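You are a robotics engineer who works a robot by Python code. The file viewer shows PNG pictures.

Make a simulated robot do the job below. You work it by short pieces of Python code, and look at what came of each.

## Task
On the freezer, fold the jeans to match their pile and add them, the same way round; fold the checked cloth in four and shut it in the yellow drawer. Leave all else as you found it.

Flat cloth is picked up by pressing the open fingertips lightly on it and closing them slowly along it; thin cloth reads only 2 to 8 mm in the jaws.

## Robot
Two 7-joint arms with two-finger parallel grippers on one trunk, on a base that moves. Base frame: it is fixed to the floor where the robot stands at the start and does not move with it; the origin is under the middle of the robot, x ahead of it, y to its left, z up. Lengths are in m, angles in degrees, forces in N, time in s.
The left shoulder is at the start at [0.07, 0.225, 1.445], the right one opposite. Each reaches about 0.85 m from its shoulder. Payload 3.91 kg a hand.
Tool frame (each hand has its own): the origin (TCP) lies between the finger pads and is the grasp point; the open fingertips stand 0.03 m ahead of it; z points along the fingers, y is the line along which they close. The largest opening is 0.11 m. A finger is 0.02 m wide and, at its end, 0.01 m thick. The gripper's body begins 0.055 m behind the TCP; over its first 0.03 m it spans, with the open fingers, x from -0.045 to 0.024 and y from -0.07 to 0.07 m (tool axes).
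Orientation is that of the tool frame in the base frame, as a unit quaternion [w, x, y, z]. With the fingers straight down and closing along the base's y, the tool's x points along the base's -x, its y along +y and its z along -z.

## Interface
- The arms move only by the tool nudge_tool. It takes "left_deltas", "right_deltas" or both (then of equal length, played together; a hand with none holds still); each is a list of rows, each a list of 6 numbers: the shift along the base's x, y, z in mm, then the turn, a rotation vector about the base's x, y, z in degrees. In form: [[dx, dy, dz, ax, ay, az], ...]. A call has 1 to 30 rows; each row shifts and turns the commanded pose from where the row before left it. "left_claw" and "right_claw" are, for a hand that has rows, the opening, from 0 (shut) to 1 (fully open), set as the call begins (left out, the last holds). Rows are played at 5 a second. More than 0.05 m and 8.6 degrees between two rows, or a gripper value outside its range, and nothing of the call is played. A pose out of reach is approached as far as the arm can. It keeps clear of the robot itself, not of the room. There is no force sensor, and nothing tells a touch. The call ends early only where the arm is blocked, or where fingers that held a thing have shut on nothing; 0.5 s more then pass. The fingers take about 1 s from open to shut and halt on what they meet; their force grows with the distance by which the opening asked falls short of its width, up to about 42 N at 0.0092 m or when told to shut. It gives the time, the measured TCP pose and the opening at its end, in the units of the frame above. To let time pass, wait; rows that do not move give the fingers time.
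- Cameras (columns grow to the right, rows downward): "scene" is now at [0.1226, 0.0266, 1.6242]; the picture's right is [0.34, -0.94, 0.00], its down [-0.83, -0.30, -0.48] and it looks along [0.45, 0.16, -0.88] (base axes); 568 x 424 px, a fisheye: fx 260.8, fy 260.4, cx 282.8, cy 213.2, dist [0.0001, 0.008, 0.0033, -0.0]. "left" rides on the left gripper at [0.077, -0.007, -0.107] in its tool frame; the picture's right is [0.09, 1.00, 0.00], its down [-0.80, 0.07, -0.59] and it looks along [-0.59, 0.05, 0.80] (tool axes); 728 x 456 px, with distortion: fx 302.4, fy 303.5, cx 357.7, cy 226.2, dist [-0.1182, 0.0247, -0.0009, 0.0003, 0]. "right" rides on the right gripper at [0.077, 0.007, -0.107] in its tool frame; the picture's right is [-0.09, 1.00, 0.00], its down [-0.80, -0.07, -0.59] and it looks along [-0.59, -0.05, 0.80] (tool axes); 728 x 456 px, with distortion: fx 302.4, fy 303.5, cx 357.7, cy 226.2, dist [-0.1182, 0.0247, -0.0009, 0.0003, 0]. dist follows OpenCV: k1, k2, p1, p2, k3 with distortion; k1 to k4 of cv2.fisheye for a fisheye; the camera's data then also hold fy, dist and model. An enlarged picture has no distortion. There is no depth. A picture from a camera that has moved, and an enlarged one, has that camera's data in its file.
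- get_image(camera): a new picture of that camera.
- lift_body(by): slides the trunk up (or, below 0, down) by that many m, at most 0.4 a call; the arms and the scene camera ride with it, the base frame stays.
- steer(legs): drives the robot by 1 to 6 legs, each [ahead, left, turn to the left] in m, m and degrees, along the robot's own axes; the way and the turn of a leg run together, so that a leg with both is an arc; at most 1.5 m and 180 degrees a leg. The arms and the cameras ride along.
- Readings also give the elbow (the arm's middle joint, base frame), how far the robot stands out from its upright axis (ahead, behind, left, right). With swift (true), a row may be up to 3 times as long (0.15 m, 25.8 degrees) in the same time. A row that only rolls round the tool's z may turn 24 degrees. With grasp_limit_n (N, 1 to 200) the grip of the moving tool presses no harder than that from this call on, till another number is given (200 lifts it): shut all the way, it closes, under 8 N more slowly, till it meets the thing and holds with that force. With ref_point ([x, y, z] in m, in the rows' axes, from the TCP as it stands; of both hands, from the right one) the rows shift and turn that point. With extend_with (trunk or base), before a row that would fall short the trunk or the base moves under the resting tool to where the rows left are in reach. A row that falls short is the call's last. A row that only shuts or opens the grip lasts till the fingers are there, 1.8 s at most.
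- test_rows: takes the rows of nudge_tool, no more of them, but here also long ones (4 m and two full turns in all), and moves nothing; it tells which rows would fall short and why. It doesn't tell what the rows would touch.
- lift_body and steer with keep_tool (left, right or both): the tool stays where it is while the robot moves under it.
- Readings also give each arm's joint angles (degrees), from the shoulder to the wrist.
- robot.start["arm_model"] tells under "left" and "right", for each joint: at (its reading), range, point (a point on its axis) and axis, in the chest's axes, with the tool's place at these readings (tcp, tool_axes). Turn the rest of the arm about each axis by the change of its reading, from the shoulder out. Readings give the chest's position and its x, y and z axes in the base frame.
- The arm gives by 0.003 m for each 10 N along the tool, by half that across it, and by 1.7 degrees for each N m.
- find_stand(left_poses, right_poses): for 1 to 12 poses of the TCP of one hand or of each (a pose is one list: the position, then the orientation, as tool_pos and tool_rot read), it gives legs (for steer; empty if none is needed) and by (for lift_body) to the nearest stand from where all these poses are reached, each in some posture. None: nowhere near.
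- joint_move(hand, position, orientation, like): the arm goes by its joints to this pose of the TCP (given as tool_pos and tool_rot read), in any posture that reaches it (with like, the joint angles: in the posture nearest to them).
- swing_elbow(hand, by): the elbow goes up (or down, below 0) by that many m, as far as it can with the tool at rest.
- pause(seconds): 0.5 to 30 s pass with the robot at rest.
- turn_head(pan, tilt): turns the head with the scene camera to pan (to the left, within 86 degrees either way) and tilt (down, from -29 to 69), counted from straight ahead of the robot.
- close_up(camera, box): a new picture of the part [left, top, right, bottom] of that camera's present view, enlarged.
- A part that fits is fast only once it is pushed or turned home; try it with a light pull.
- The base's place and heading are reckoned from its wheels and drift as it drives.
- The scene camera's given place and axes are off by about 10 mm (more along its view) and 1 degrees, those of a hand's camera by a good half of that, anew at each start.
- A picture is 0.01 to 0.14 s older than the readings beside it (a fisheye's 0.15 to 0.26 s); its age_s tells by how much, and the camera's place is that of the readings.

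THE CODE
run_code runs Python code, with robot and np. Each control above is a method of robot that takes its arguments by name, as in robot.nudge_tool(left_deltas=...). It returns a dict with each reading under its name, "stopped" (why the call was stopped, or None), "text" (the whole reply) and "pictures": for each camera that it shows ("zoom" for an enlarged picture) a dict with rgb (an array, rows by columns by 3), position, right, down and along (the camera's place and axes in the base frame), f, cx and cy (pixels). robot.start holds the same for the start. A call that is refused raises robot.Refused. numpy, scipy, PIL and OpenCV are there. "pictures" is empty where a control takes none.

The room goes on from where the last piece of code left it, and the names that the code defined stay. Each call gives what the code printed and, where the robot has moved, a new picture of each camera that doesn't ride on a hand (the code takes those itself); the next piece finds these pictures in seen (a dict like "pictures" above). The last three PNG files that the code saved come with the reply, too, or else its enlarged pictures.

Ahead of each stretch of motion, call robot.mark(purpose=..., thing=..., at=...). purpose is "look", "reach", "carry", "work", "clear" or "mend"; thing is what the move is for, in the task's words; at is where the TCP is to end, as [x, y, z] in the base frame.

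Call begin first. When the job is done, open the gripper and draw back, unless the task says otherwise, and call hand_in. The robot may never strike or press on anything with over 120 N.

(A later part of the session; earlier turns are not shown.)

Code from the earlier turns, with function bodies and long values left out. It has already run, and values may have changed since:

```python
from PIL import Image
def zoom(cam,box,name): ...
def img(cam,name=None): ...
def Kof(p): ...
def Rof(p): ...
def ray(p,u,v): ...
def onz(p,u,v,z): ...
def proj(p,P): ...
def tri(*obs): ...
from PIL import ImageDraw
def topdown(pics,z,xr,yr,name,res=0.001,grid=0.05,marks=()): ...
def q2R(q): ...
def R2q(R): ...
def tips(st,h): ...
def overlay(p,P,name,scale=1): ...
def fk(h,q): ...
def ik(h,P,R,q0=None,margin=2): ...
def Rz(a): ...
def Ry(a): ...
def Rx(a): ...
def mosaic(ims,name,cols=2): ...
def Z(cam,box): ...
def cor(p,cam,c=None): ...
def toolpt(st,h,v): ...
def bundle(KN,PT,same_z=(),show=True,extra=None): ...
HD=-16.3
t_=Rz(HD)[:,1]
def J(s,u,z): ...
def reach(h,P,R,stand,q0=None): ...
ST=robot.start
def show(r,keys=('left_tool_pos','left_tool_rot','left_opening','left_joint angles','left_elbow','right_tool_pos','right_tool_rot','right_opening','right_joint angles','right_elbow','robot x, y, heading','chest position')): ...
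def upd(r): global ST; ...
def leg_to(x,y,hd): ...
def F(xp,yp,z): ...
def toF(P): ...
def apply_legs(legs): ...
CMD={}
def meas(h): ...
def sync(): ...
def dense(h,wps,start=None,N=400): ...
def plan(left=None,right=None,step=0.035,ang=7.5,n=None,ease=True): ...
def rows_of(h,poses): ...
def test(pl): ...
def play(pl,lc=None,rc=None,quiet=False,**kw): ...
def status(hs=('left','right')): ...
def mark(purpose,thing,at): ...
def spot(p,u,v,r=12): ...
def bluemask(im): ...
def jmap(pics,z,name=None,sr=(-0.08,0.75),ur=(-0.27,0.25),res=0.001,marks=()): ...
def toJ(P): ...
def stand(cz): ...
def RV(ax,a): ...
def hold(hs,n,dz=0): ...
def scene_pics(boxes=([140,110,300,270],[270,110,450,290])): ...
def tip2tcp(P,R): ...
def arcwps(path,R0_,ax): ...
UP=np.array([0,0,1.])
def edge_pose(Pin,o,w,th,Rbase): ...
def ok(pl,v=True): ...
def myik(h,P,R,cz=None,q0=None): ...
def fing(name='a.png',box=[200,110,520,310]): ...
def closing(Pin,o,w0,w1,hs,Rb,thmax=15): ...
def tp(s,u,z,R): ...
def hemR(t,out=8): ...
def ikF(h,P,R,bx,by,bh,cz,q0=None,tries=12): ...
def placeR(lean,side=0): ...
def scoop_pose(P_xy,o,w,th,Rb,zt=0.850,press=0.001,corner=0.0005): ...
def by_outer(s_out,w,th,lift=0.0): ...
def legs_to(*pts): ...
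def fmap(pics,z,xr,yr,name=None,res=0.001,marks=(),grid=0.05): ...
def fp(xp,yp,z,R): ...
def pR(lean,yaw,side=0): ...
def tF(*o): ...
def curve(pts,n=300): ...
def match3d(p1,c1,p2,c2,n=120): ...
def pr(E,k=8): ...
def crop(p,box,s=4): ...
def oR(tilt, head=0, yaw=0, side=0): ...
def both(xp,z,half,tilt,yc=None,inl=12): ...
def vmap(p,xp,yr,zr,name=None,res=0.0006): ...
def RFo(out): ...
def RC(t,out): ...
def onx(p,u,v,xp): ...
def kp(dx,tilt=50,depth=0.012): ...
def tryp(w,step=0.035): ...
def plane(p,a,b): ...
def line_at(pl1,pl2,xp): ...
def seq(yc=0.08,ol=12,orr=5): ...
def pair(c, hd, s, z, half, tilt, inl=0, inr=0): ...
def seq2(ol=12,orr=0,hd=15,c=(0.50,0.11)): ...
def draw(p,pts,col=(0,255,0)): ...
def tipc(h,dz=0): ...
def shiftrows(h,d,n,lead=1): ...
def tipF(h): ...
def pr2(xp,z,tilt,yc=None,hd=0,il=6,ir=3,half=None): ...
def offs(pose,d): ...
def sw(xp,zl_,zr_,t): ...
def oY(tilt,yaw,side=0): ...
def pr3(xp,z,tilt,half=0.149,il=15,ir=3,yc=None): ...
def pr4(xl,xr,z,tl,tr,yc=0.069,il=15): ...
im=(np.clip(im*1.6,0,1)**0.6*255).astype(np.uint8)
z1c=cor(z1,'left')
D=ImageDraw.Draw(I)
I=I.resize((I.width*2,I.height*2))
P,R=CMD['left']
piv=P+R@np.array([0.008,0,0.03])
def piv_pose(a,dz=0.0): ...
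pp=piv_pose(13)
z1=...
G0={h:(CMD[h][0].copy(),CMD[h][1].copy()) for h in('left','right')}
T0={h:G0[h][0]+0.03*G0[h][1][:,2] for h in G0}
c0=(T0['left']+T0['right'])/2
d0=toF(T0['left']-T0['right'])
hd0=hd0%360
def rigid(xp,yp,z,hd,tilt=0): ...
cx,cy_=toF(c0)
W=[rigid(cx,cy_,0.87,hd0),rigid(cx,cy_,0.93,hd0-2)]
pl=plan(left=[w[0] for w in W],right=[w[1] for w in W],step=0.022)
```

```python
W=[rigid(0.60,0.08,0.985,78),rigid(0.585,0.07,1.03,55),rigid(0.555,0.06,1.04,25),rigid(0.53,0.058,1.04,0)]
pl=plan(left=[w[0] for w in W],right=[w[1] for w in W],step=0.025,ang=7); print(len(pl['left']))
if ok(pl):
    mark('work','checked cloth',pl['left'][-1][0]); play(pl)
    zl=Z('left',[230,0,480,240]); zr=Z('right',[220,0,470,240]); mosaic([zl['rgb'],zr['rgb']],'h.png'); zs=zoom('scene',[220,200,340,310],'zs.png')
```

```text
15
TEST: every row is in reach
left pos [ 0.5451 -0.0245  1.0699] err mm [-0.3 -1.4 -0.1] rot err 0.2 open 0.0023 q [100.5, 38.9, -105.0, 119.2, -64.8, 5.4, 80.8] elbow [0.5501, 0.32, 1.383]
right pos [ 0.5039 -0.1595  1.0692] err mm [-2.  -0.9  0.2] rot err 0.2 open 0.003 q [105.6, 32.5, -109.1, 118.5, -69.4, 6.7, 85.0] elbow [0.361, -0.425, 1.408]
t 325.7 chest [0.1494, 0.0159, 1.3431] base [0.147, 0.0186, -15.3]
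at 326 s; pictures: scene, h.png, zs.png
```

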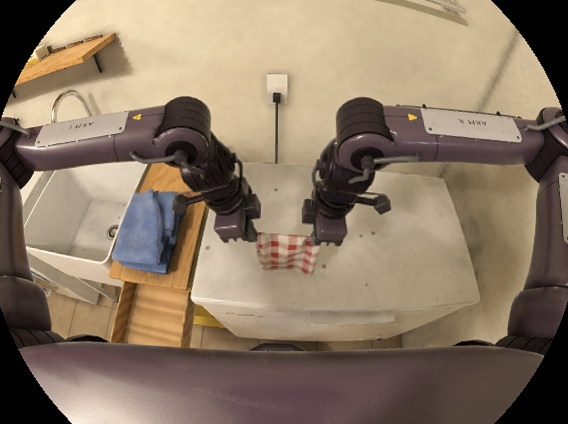

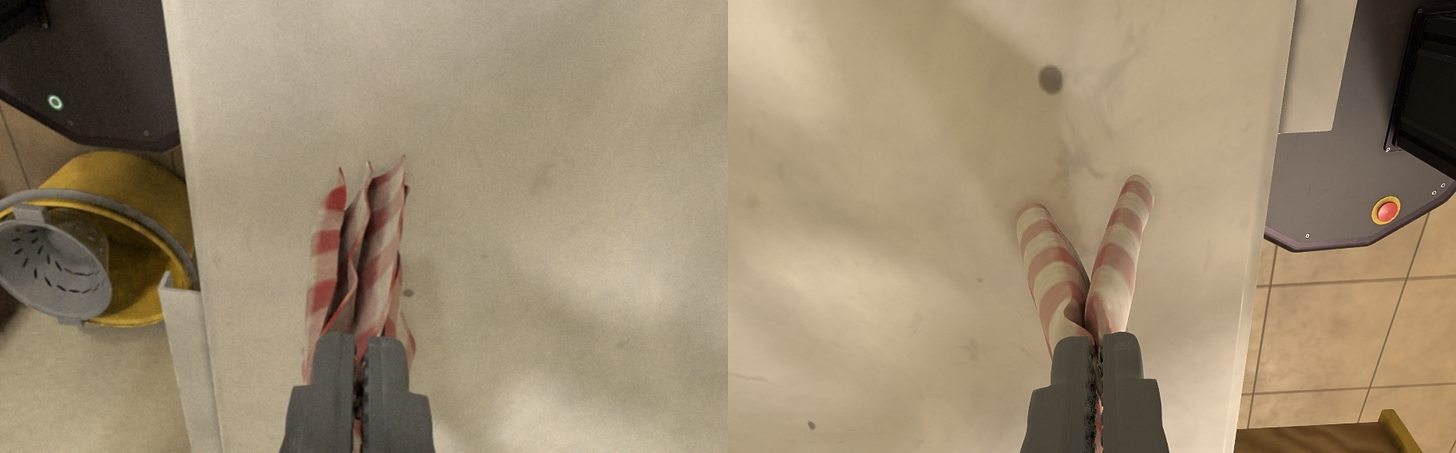

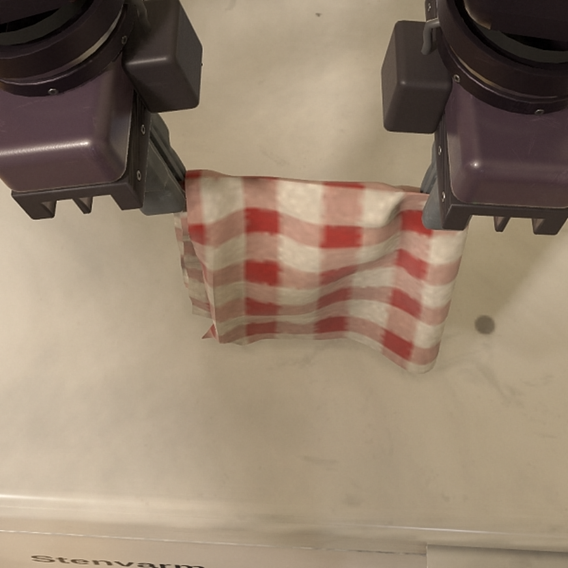

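```python
W=[rigid(0.512,0.058,1.022,0,-9),rigid(0.52,0.058,1.003,0,-14),rigid(0.555,0.058,0.993,0,-14),rigid(0.59,0.058,0.972,0,-14),rigid(0.645,0.058,0.915,0,-13),rigid(0.685,0.058,0.868,0,-12)]
pl=plan(left=[w[0] for w in W],right=[w[1] for w in W],step=0.02,ang=7); print(len(pl['left']))
if ok(pl):
    mark('work','checked cloth',pl['left'][-1][0]); play(pl)
    pl_=img('left'); pr_=img('right'); mosaic([pl_['rgb'],pr_['rgb']],'h.png'); zs=zoom('scene',[220,190,340,300],'zs.png'); zsc=cor(zs,'scene'); _=fmap([zsc],0.855,(0.48,0.74),(-0.08,0.20),'m.png',res=0.0004)
```

```text
15
TEST: every row is in reach
left pos [ 0.6998 -0.0696  0.8966] err mm [-0.4 -1.2 -0.7] rot err 0.1 open 0.0023 q [80.9, 5.2, -121.3, 45.0, -57.6, 33.1, 49.0] elbow [0.558, 0.149, 1.285]
right pos [ 0.6587 -0.2049  0.8957] err mm [-1.7 -1.1 -0.7] rot err 0.3 open 0.003 q [82.7, 2.2, -126.5, 44.8, -61.0, 31.9, 49.4] elbow [0.44, -0.291, 1.293]
t 330.0 chest [0.151, 0.0154, 1.343] base [0.147, 0.0186, -15.3]
at 330 s; pictures: scene, h.png, zs.png, m.png
```

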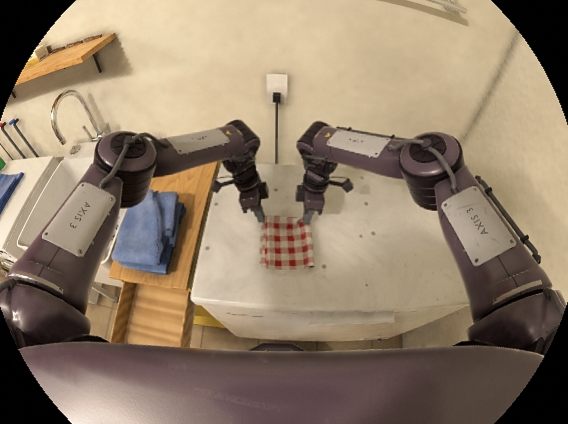

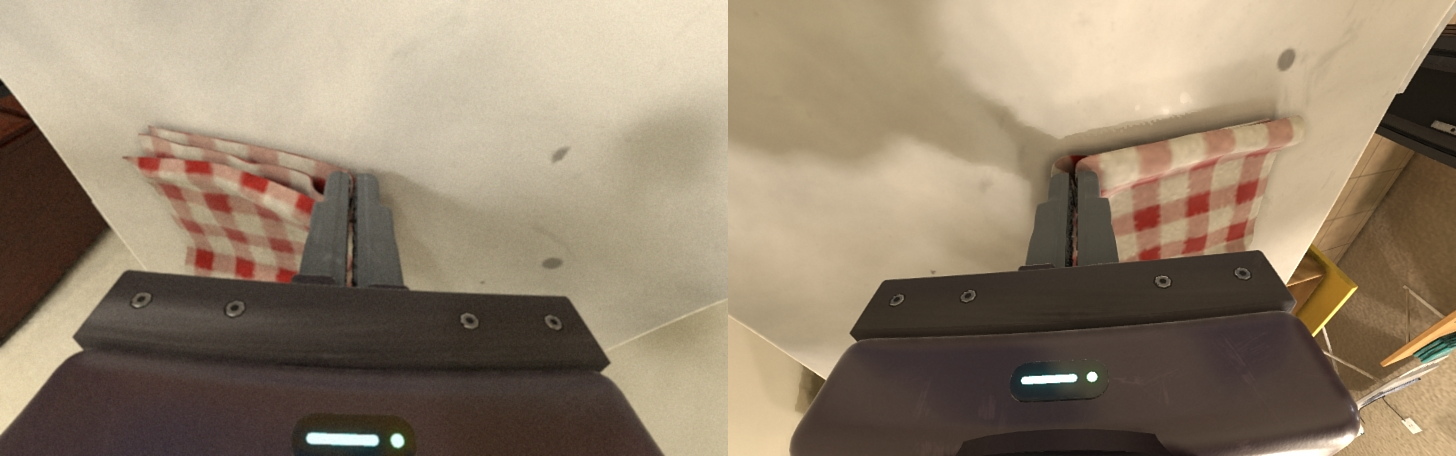

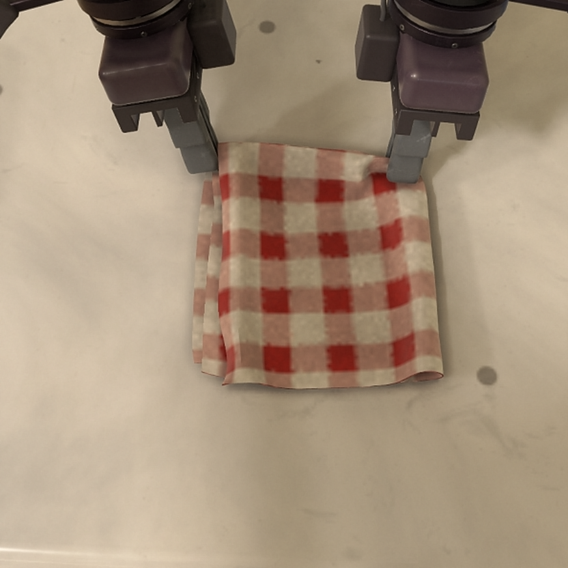

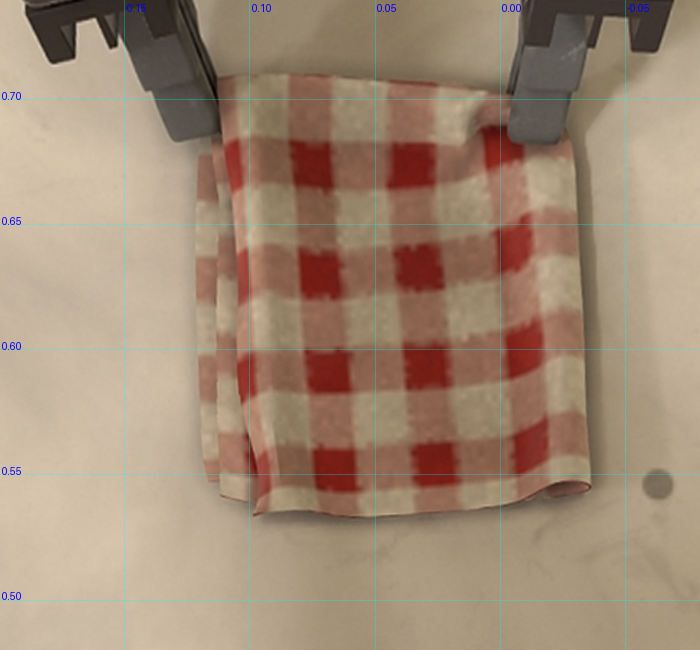

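```python
W=[rigid(0.655,0.058,0.905,0,-11),rigid(0.59,0.058,0.985,0,-8),rigid(0.545,0.058,1.04,0,-5)]
pl=plan(left=[w[0] for w in W],right=[w[1] for w in W],step=0.028,ang=7); print(len(pl['left']))
print(toF(np.array(ST['robot x, y, heading'][:2])),ST['robot x, y, heading'][2]-HD)
for P,nm in[(rigid(0.24,0.46,0.87,0,-12),'start'),(rigid(0.37,0.46,0.725,0,0),'end')]:
    for k,h in enumerate(('left','right')): print(nm,h,ikF(h,P[k][0],P[k][1],-0.12,0.42,2,1.344,q0=np.array(ST[h+'_joint angles'],float)))
L=legs_to((-0.01,0.14,1.5),(-0.12,0.42,2)); print(L)
if ok(pl):
    mark('carry','checked cloth',F(0.29,0.43,1.07)); play(pl)
    r=upd(robot.steer(legs=L)); sync(); print(r['stopped']); status(); print(tipF('left'),tipF('right'),toF(np.array(ST['robot x, y, heading'][:2])),ST['robot x, y, heading'][2]-HD)
    pl_=img('left'); pr_=img('right'); mosaic([pl_['rgb'],pr_['rgb']],'h.png'); zs=zoom('scene',[170,170,370,340],'zs.png')
```

```text
10
[0.13587098 0.05911038] 1.0
start left (array([  83.8,   34.3, -120.3,  100.1,  -50.5,    6.5,   64.6]), 0.0, 0.0, array([0.19, 0.81]), np.float64(1.31))
start right (array([  84.1,   17.9, -119.6,   94.6,  -56.8,    5. ,   77.2]), 0.0, 0.0, array([0.24, 0.13]), np.float64(1.31))
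end left (array([  65.6,   14.4, -123.1,   54. ,  -35.1,   11.1,   47.6]), 0.0, 0.0, array([0.2 , 0.71]), np.float64(1.21))
end right (array([  65.9,    0.9, -127.3,   47.2,  -42.4,    7.4,   57.5]), 0.0, 0.0, array([0.22, 0.22]), np.float64(1.21))
[[-0.14407212328706678, 0.0840527911235004, 0.5], [-0.10139823303952468, 0.2832295406016281, 0.5]]
TEST: every row is in reach
left pos [ 0.5611 -0.0295  1.069 ] err mm [-1.2 -1.4 -0.8] rot err 0.2 open 0.0023 q [99.5, 36.3, -104.6, 111.5, -66.6, 12.3, 77.2] elbow [0.555, 0.307, 1.381]
right pos [ 0.5205 -0.1646  1.0681] err mm [-2.2 -1.1 -0.8] rot err 0.2 open 0.003 q [104.3, 30.8, -109.0, 110.9, -70.6, 13.1, 79.8] elbow [0.368, -0.419, 1.404]
t 333.2 chest [0.1499, 0.0158, 1.3442] base [0.147, 0.0186, -15.3]
None
left pos [0.4177 0.3932 1.0694] err mm [0. 0. 0.] rot err 0.0 open 0.0023 q [99.5, 36.6, -104.6, 111.8, -66.4, 12.0, 77.2] elbow [0.408, 0.729, 1.381]
right pos [0.3789 0.2578 1.0687] err mm [0. 0. 0.] rot err 0.0 open 0.003 q [104.3, 30.8, -109.0, 110.9, -70.6, 13.1, 79.8] elbow [0.229, 0.001, 1.404]
t 337.3 chest [0.0062, 0.4348, 1.3442] base [0.002, 0.4337, -14.7]
[0.2881 0.4873 1.0404] [0.2886 0.3564 1.0389] [-0.11980554  0.41682889] 1.6000000000000014
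at 338 s; pictures: scene, h.png, zs.png
```

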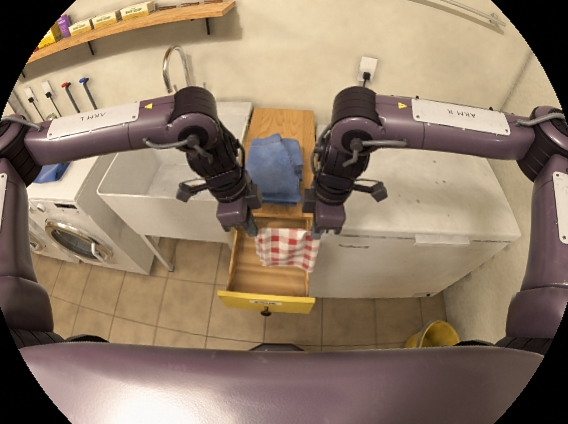

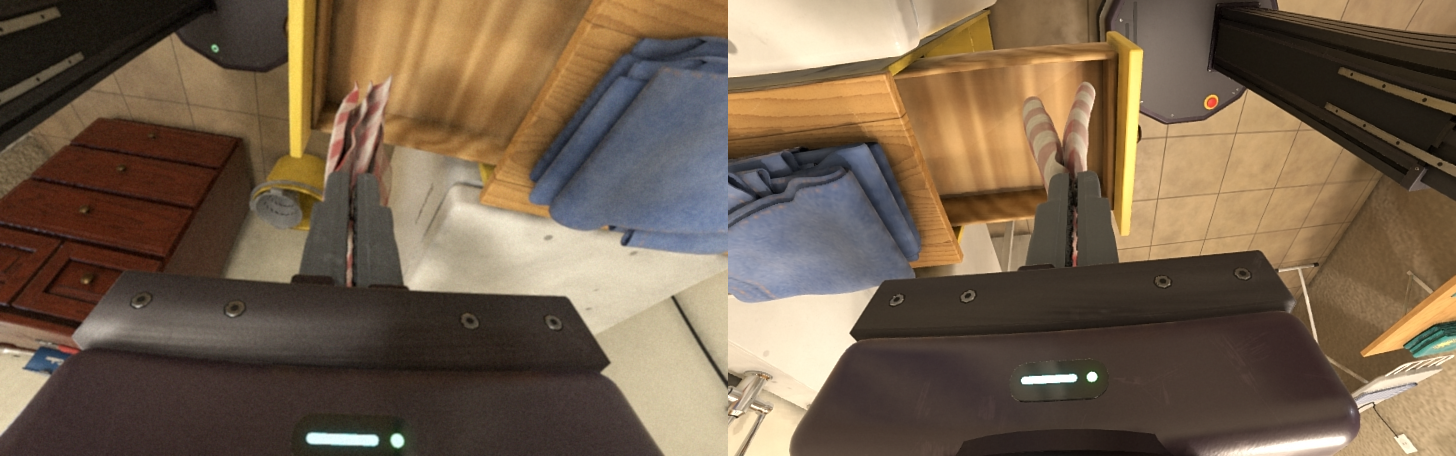

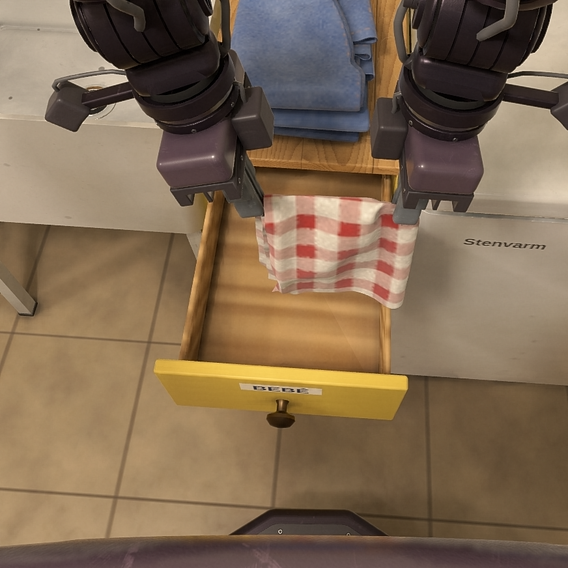

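```python
zr=Z('right',[130,10,450,290]); zl=Z('left',[270,0,590,230]); zs=Z('scene',[205,200,335,330])
zrc,zlc,zsc=cor(zr,'right'),cor(zl,'left'),cor(zs,'scene')
Image.fromarray(zr['rgb']).resize((1456,906)).save('zr.png'); Image.fromarray(zl['rgb']).resize((1456,906)).save('zl.png'); Image.fromarray(zs['rgb']).resize((1136,1136)).save('zs.png')
```

```text
at 338 s; pictures: zr.png, zl.png, zs.png
```

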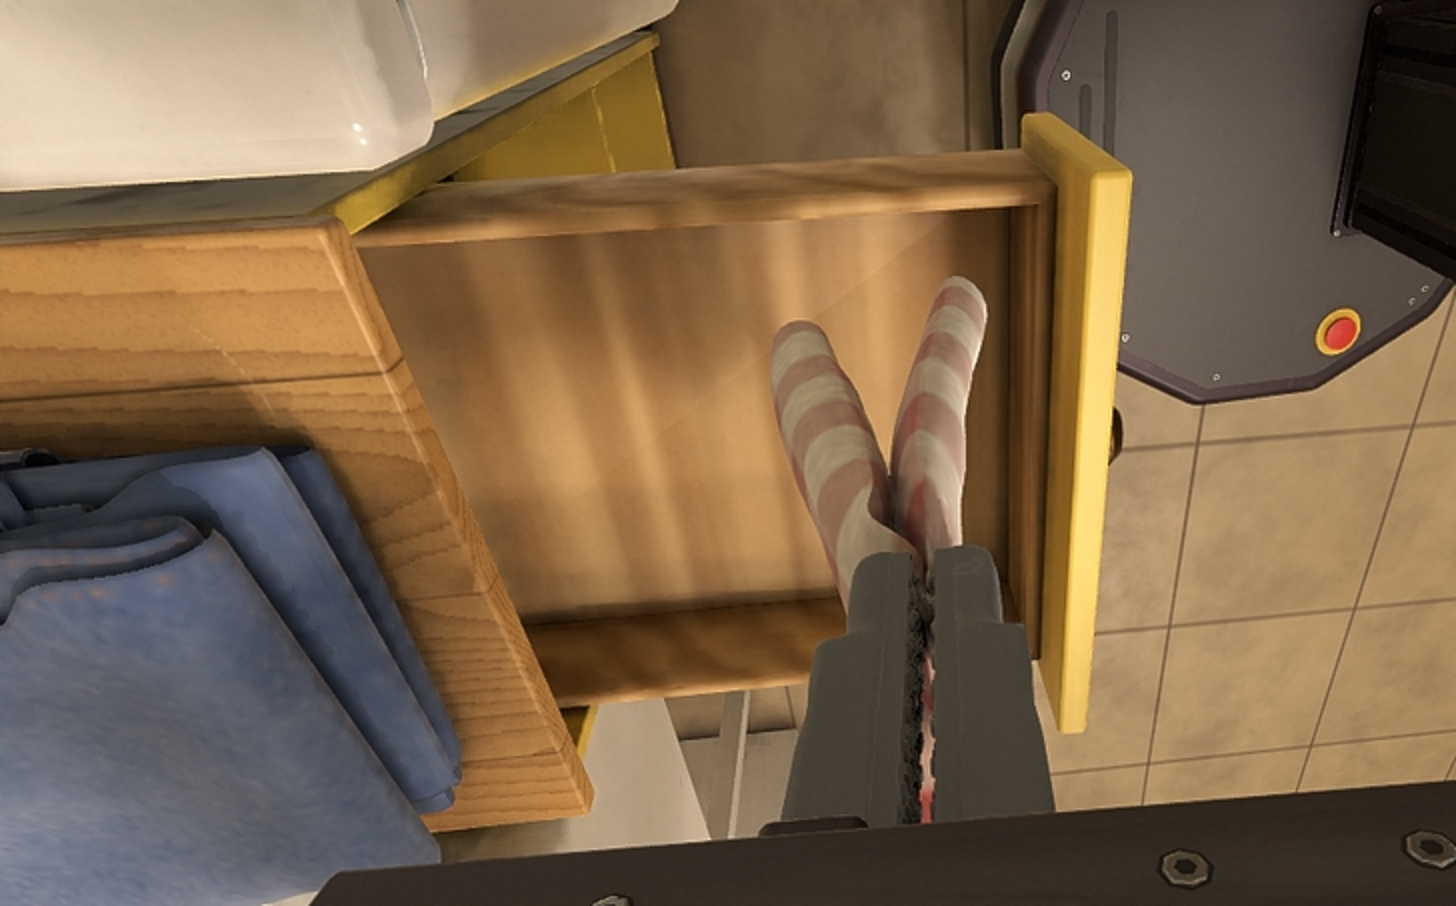

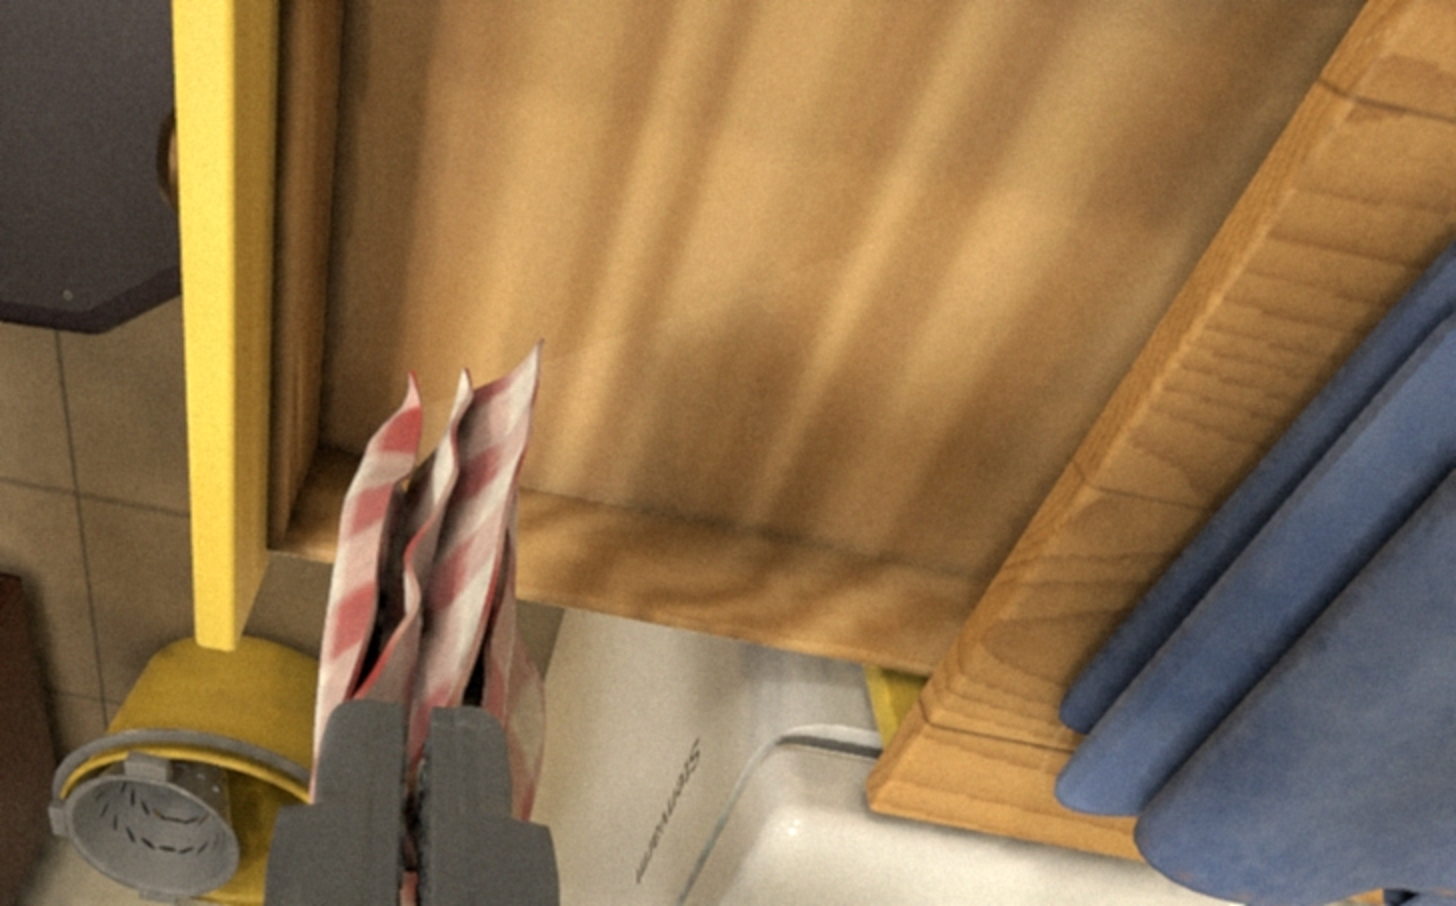

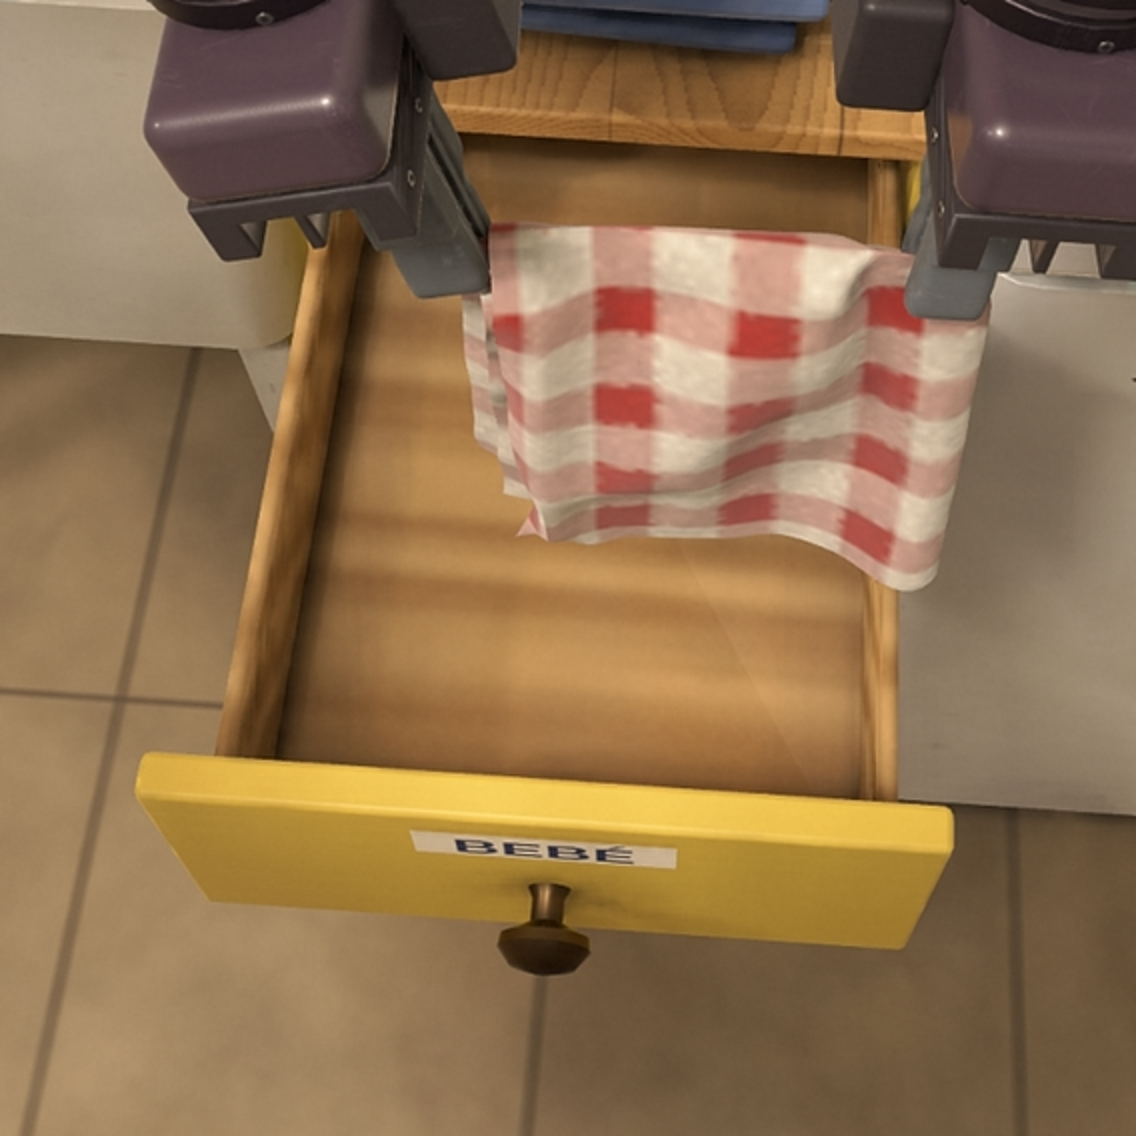

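```python
h_=lambda p,u,v:(p,u/2,v/2)
print('panel top R outer',tF(h_(zrc,1131,172),h_(zlc,196,648),h_(zsc,951,852)))
print('panel top R inner',tF(h_(zrc,1091,174),h_(zlc,235,649),h_(zsc,951,809)))
print('panel top L outer',tF(h_(zrc,1085,731),h_(zsc,137,790)))
print('panel top L inner',tF(h_(zrc,1060,732),h_(zsc,142,754)))
print('panel bot R outer',tF(h_(zrc,1047,113),h_(zsc,905,947)))
print('cab top R corner',tF(h_(zrc,333,217),h_(zlc,873,812)))
print('cab top seam',tF(h_(zrc,386,373),h_(zlc,928,722),h_(zsc,841,133)))
print('cab top L corner',np.round(toF(onz(zrc,586/2,815/2,0.85)),4))
print('floor near R',np.round(toF(onz(zlc,320/2,447/2,0.70)),4),'floor near L',np.round(toF(onz(zrc,1007/2,595/2,0.70)),4),'near board top',np.round(toF(onz(zrc,1040/2,205/2,0.78)),4),np.round(toF(onz(zlc,285/2,535/2,0.78)),4))
print('floor L edge',[np.round(toF(onz(zrc,u/2,v/2,0.70)),4) for u,v in[(530,625),(835,597)]],[np.round(toF(onz(zsc,u/2,v/2,0.70)),4) for u,v in[(278,755),(362,250)]])
print('floor R edge',[np.round(toF(onz(zlc,u/2,v/2,0.70)),4) for u,v in[(525,490),(970,580)]],[np.round(toF(onz(zsc,u/2,v/2,0.70)),4) for u,v in[(862,795),(868,170)]])
print('knob',np.round(toF(onz(zsc,544/2,950/2,0.746)),4))
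print('sink front',[np.round(toF(onz(cor(seen['scene'],'scene'),u,v,z)),3) for z in(0.85,0.9) for u,v in[(105,203),(170,207)]])
```

```text
panel top R outer (array([0.1939, 0.3274, 0.8267]), [0.0024, 0.0009, 0.0031])
panel top R inner (array([0.2082, 0.3272, 0.8241]), [0.0026, 0.0015, 0.0037])
panel top L outer (array([0.2004, 0.5959, 0.8296]), [0.0001, 0.0001])
panel top L inner (array([0.2135, 0.5973, 0.8261]), [0.0001, 0.0001])
panel bot R outer (array([0.1944, 0.3266, 0.6849]), [0.0032, 0.0032])
cab top R corner (array([0.4578, 0.3195, 0.8462]), [0.0031, 0.0031])
cab top seam (array([0.46  , 0.3647, 0.8494]), [0.0016, 0.0015, 0.0028])
cab top L corner [0.4653 0.5916]
floor near R [0.219  0.3495] floor near L [0.2223 0.5894] near board top [0.2176 0.3475] [0.2192 0.3537]
floor L edge [array([0.5217, 0.5709]), array([0.3328, 0.5758])] [array([0.251 , 0.5747]), array([0.4831, 0.5705])]
floor R edge [array([0.3129, 0.3453]), array([0.5225, 0.3377])] [array([0.246 , 0.3416]), array([0.5391, 0.3364])]
knob [0.1731 0.4608]
sink front [array([0.48 , 1.097]), array([0.474, 0.806]), array([0.446, 1.048]), array([0.441, 0.778])]
at 338 s; pictures: none, as the robot has not moved
```

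```python
YD=0.476
W=[rigid(0.283,0.455,1.025,-0.5,-5),rigid(0.278,YD,0.975,-1,-5),rigid(0.275,YD,0.925,-1,-6),rigid(0.258,YD,0.885,-1,-10),rigid(0.250,YD,0.866,-1,-12)]
pl1=plan(left=[w[0] for w in W],right=[w[1] for w in W],step=0.026,ang=7); print(len(pl1['left']))
W2=[rigid(0.255,YD,0.853,-1,-13),rigid(0.285,YD,0.843,-1,-13),rigid(0.318,YD,0.822,-1,-8),rigid(0.365,YD,0.772,-1,5),rigid(0.386,YD,0.745,-1,12),rigid(0.398,YD,0.724,-1,18)]
save=dict(CMD)
for h in('left','right'): CMD[h]=pl1[h][-1]
pl2=plan(left=[w[0] for w in W2],right=[w[1] for w in W2],step=0.02,ang=6); CMD.update(save); print(len(pl2['left']))
if ok({h:pl1[h]+pl2[h] for h in pl1}):
    mark('carry','checked cloth',pl2['left'][-1][0]); play(pl1)
    pl_=img('left'); pr_=img('right'); mosaic([pl_['rgb'],pr_['rgb']],'h.png'); zs=zoom('scene',[190,200,350,340],'zs.png')
```

```text
9
12
TEST: every row is in reach
left pos [0.4027 0.4532 0.8949] err mm [ 1.5 -1.2 -0.4] rot err 0.3 open 0.0023 q [80.7, 37.5, -116.6, 98.6, -53.4, 5.2, 59.4] elbow [0.404, 0.736, 1.298]
right pos [0.36   0.3178 0.8947] err mm [ 0.9 -1.9  0.3] rot err 0.3 open 0.003 q [82.2, 15.4, -117.8, 91.6, -57.7, 4.1, 77.5] elbow [0.276, 0.066, 1.299]
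t 341.1 chest [0.0066, 0.4343, 1.3473] base [0.002, 0.4338, -14.8]
at 342 s; pictures: scene, h.png, zs.png
```

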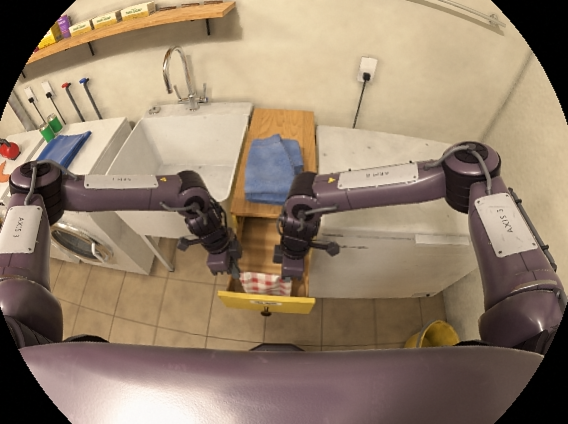

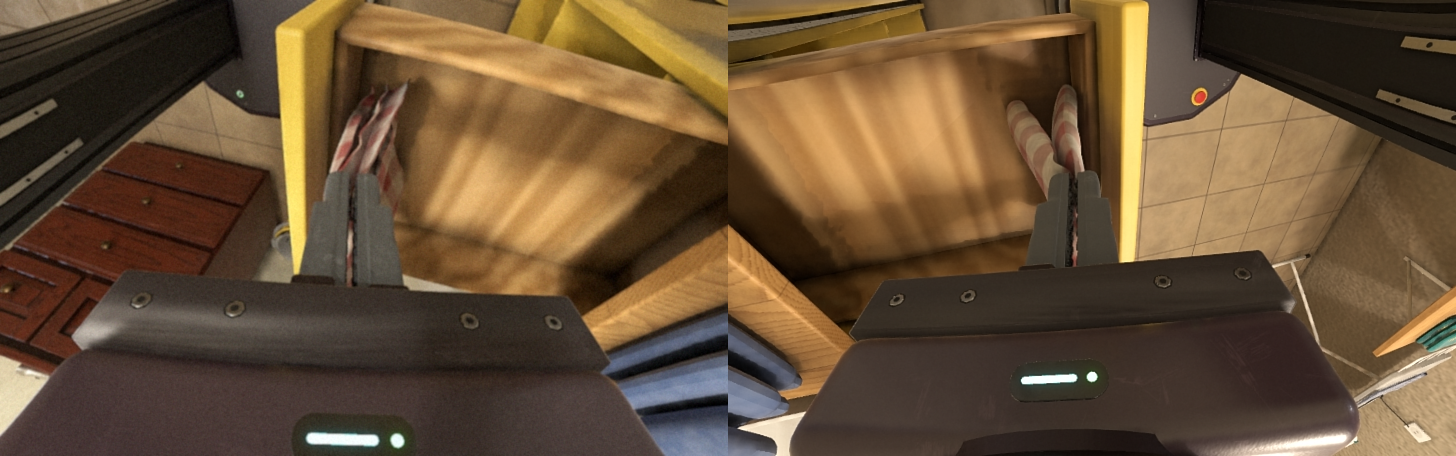

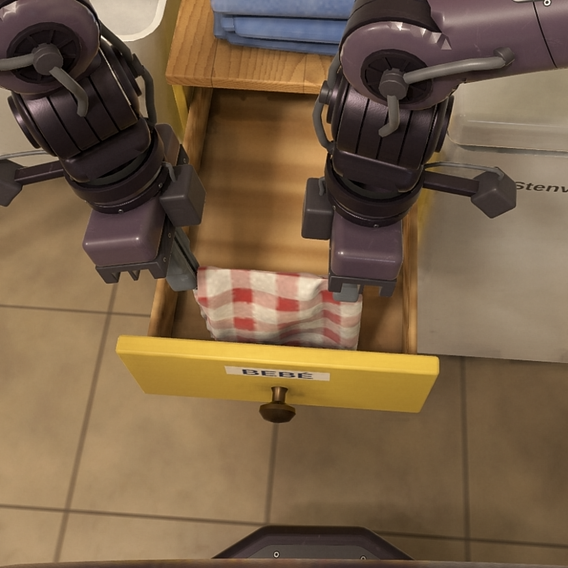

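```python
W2=[rigid(0.255,YD,0.853,-1,-13),rigid(0.285,YD,0.843,-1,-13),rigid(0.318,YD,0.822,-1,-8),rigid(0.365,YD,0.772,-1,6),rigid(0.385,YD,0.745,-1,14),rigid(0.396,YD,0.724,-1,19)]
pl2=plan(left=[w[0] for w in W2],right=[w[1] for w in W2],step=0.02,ang=6)
if ok(pl2):
    play(pl2)
    pl_=img('left'); pr_=img('right'); mosaic([pl_['rgb'],pr_['rgb']],'h.png'); zs=zoom('scene',[190,180,350,320],'zs.png')
```

```text
TEST: every row is in reach
left pos [0.5273 0.4171 0.752 ] err mm [ 1.2 -1.1 -0.3] rot err 0.1 open 0.0023 q [63.5, 25.2, -121.9, 68.2, -17.8, -10.2, 38.9] elbow [0.39, 0.682, 1.21]
right pos [0.4854 0.2816 0.7513] err mm [ 1.  -1.8 -0.2] rot err 0.2 open 0.003 q [64.6, 5.1, -125.4, 59.7, -32.0, -19.8, 58.4] elbow [0.266, 0.122, 1.205]
t 344.8 chest [0.0068, 0.4342, 1.3436] base [0.002, 0.4337, -14.8]
at 345 s; pictures: scene, h.png, zs.png
```

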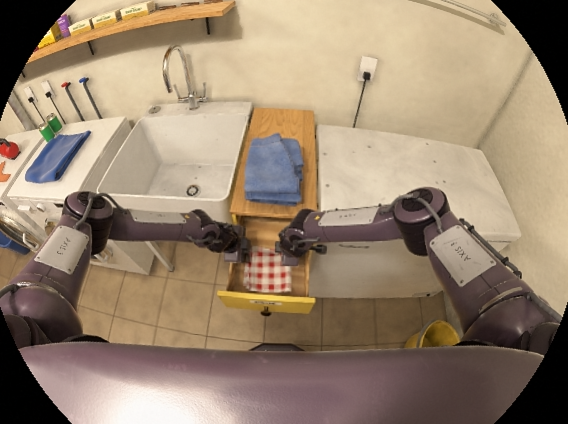

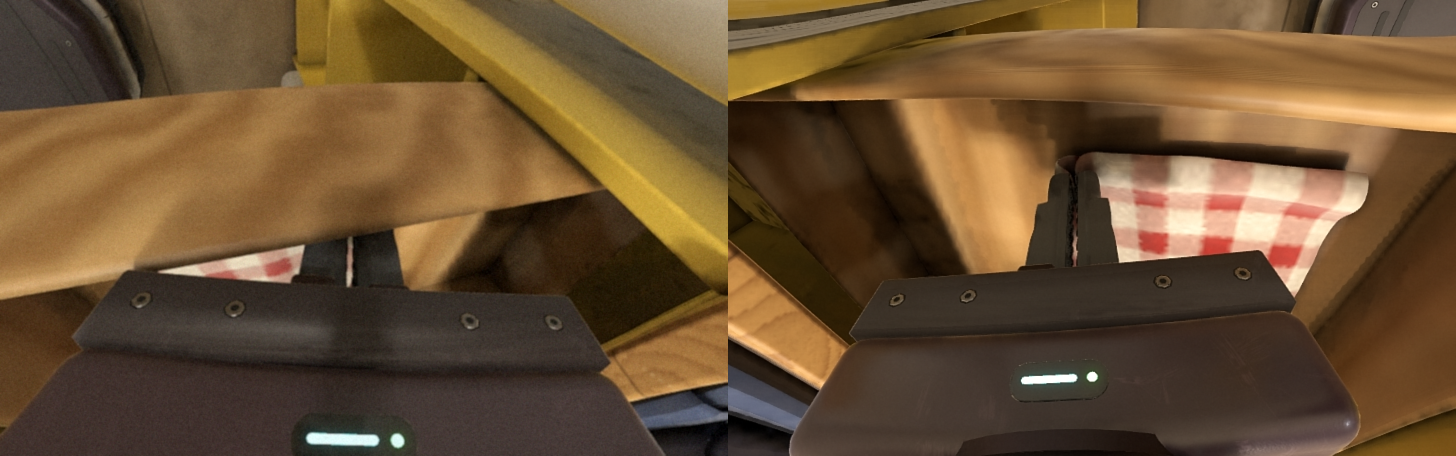

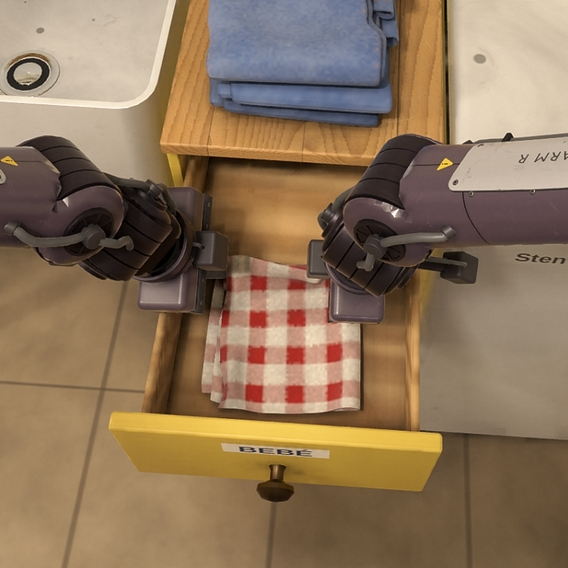

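```python
b=rigid(0.396,YD,0.724,-1,19)
seqs=[rigid(0.397,YD,0.724,-1,19),rigid(0.398,YD,0.726,-1,20),rigid(0.399,YD,0.730,-1,21),rigid(0.400,YD,0.742,-1,22),rigid(0.400,YD,0.762,-1,22),rigid(0.392,YD,0.79,-1,21),rigid(0.375,YD,0.822,-1,19),rigid(0.352,YD,0.852,-1,17),rigid(0.33,YD,0.872,-1,16)]
pl={'left':[s[0] for s in seqs],'right':[s[1] for s in seqs]}
if ok(pl):
    mark('clear','checked cloth',pl['left'][-1][0]); play(pl,lc=0.026/0.11,rc=0.026/0.11)
    pl_=img('left'); pr_=img('right'); mosaic([pl_['rgb'],pr_['rgb']],'h.png'); zs=zoom('scene',[210,205,330,325],'zs.png')
```

```text
TEST: every row is in reach
left pos [0.4653 0.4354 0.9011] err mm [ 1.2 -0.9  0.3] rot err 0.2 open 0.0262 q [82.2, 42.7, -120.3, 105.9, -35.0, -19.6, 50.7] elbow [0.395, 0.762, 1.304]
right pos [0.4233 0.2999 0.9001] err mm [ 0.8 -1.6  0.2] rot err 0.4 open 0.026 q [80.6, 18.2, -115.8, 97.3, -53.8, -27.5, 75.7] elbow [0.268, 0.053, 1.289]
t 347.0 chest [0.0055, 0.4348, 1.3449] base [0.0019, 0.4338, -14.8]
at 347 s; pictures: scene, h.png, zs.png
```

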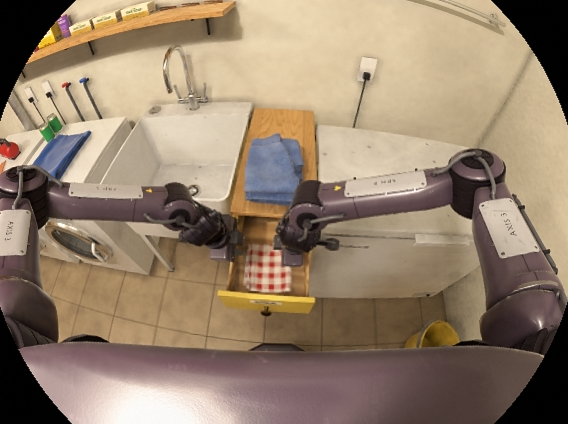

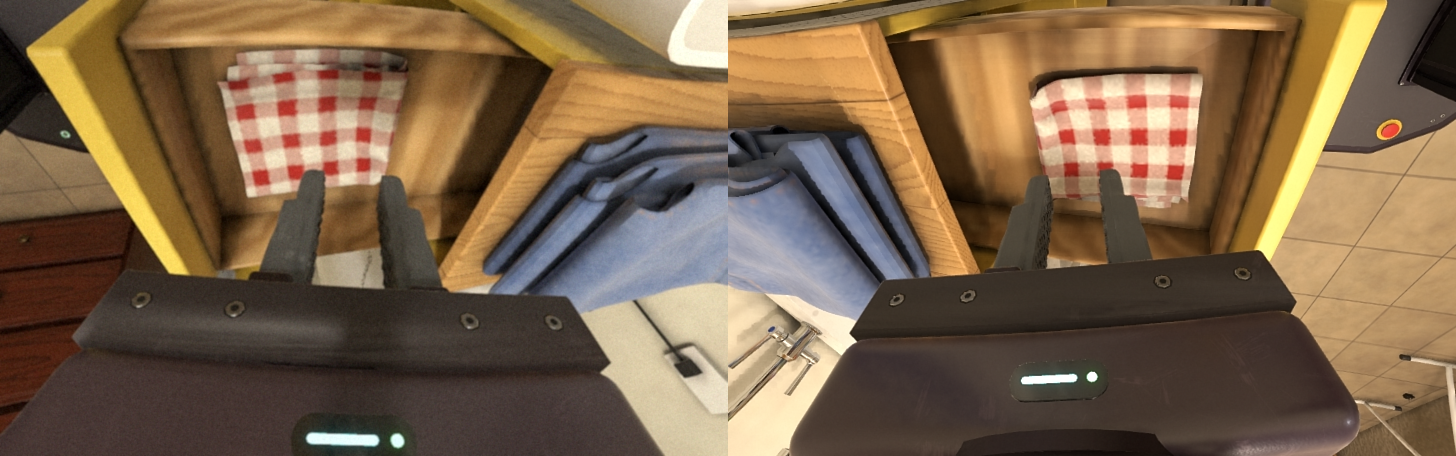

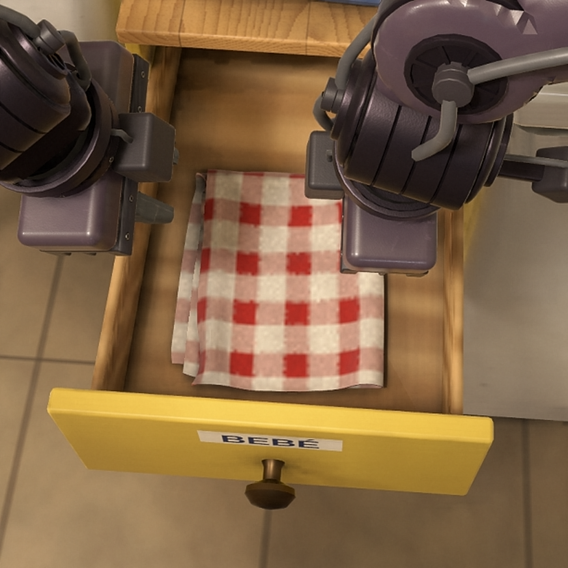

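```python
plc=cor(pl_,'left'); prc=cor(pr_,'right'); zl=cor(Z('left',[200,30,430,215]),'left'); zr=cor(Z('right',[280,50,500,225]),'right')
a=fmap([zl],0.706,(0.21,0.46),(0.34,0.59),None,res=0.0004); b=fmap([zr],0.706,(0.21,0.46),(0.34,0.59),None,res=0.0004); mosaic([a,b],'m.png')
RP=oR(48,-1,-90,0)
dK2=np.array([np.cos(np.radians(-1.2)),np.sin(np.radians(-1.2))])
def push(x,R=RP): return fp(x,0.488+(x-0.19)*dK2[1],0.79,R)
Lw=[fp(0.25,0.53,0.88,oR(28,-1,-90,-9)),fp(0.175,0.51,0.865,oR(40,-1,-90,-4)),fp(0.155,0.492,0.815,RP),push(0.172)]
Rw=[fp(0.30,0.33,0.90,oR(18,0,90,3)),fp(0.24,0.21,0.92,oR(20,0,90,0))]
pl1=plan(left=Lw,right=Rw,step=0.03); print(len(pl1['left']))
test={'left':pl1['left']+[push(x) for x in(0.25,0.35,0.46)],'right':pl1['right']+[pl1['right'][-1]]*3}
ok(test)
```

```text
12
TEST: every row is in reach
at 347 s; pictures: scene, m.png
```

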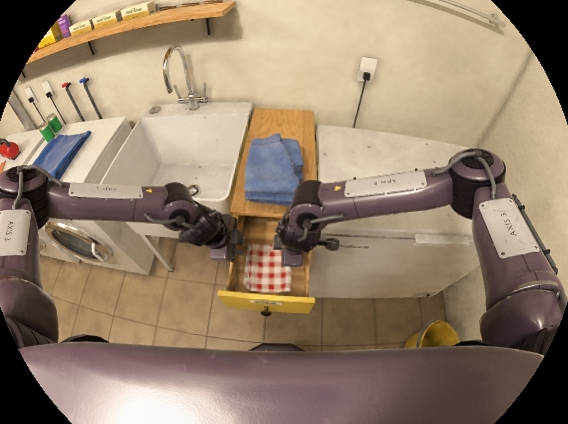

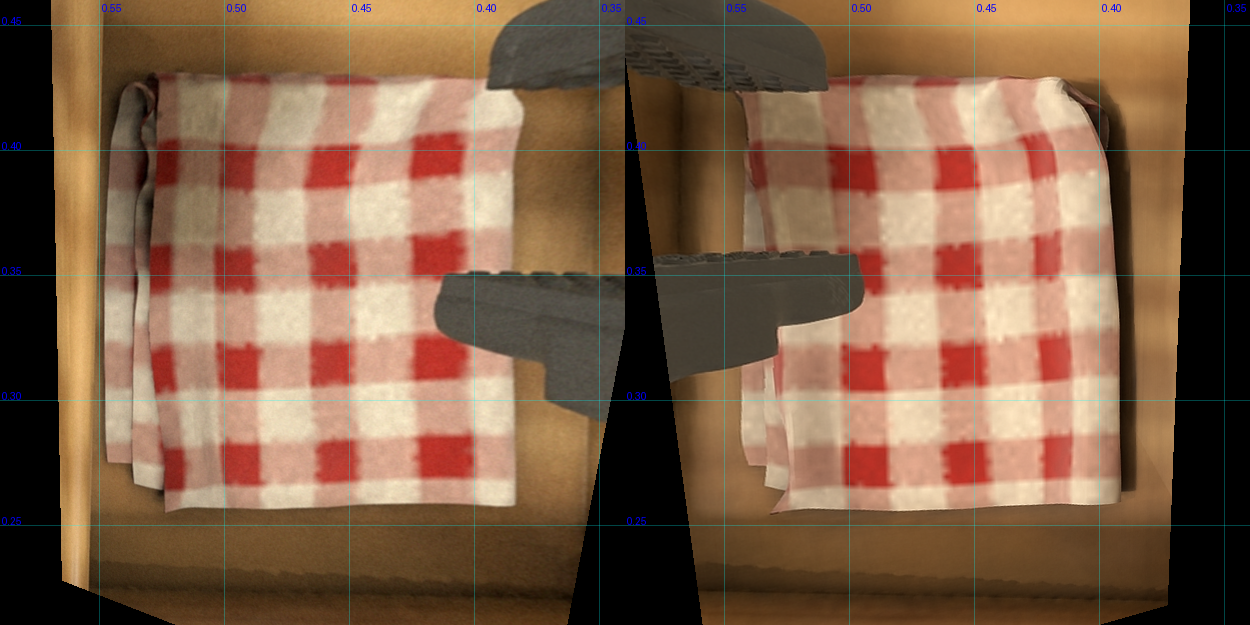

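```python
mark('reach','yellow drawer',push(0.185)[0]); play(pl1,lc=0,rc=0.7,grasp_limit_n=200,quiet=True)
xs=[0.183,0.192,0.203,0.22,0.242,0.266,0.29,0.314,0.338,0.362,0.384,0.403,0.418,0.427]
pl={'left':[push(x) for x in xs]}
if ok(pl):
    mark('work','yellow drawer',push(0.451)[0]); play(pl); print(tipF('left'))
    pl_=img('left'); pr_=img('right'); mosaic([pl_['rgb'],pr_['rgb']],'h.png'); zs=zoom('scene',[215,175,335,285],'zs.png')
```

```text
TEST: every row is in reach
left pos [0.5208 0.3501 0.8099] err mm [-3.3 -0.3 -0.2] rot err 0.6 open 0.0 q [69.6, 10.8, -135.5, 77.8, -10.8, -52.8, 51.8] elbow [0.401, 0.607, 1.228]
t 353.8 chest [0.0035, 0.4329, 1.3451] base [0.002, 0.4337, -14.8]
[0.4237 0.4818 0.7896]
at 354 s; pictures: scene, h.png, zs.png
```

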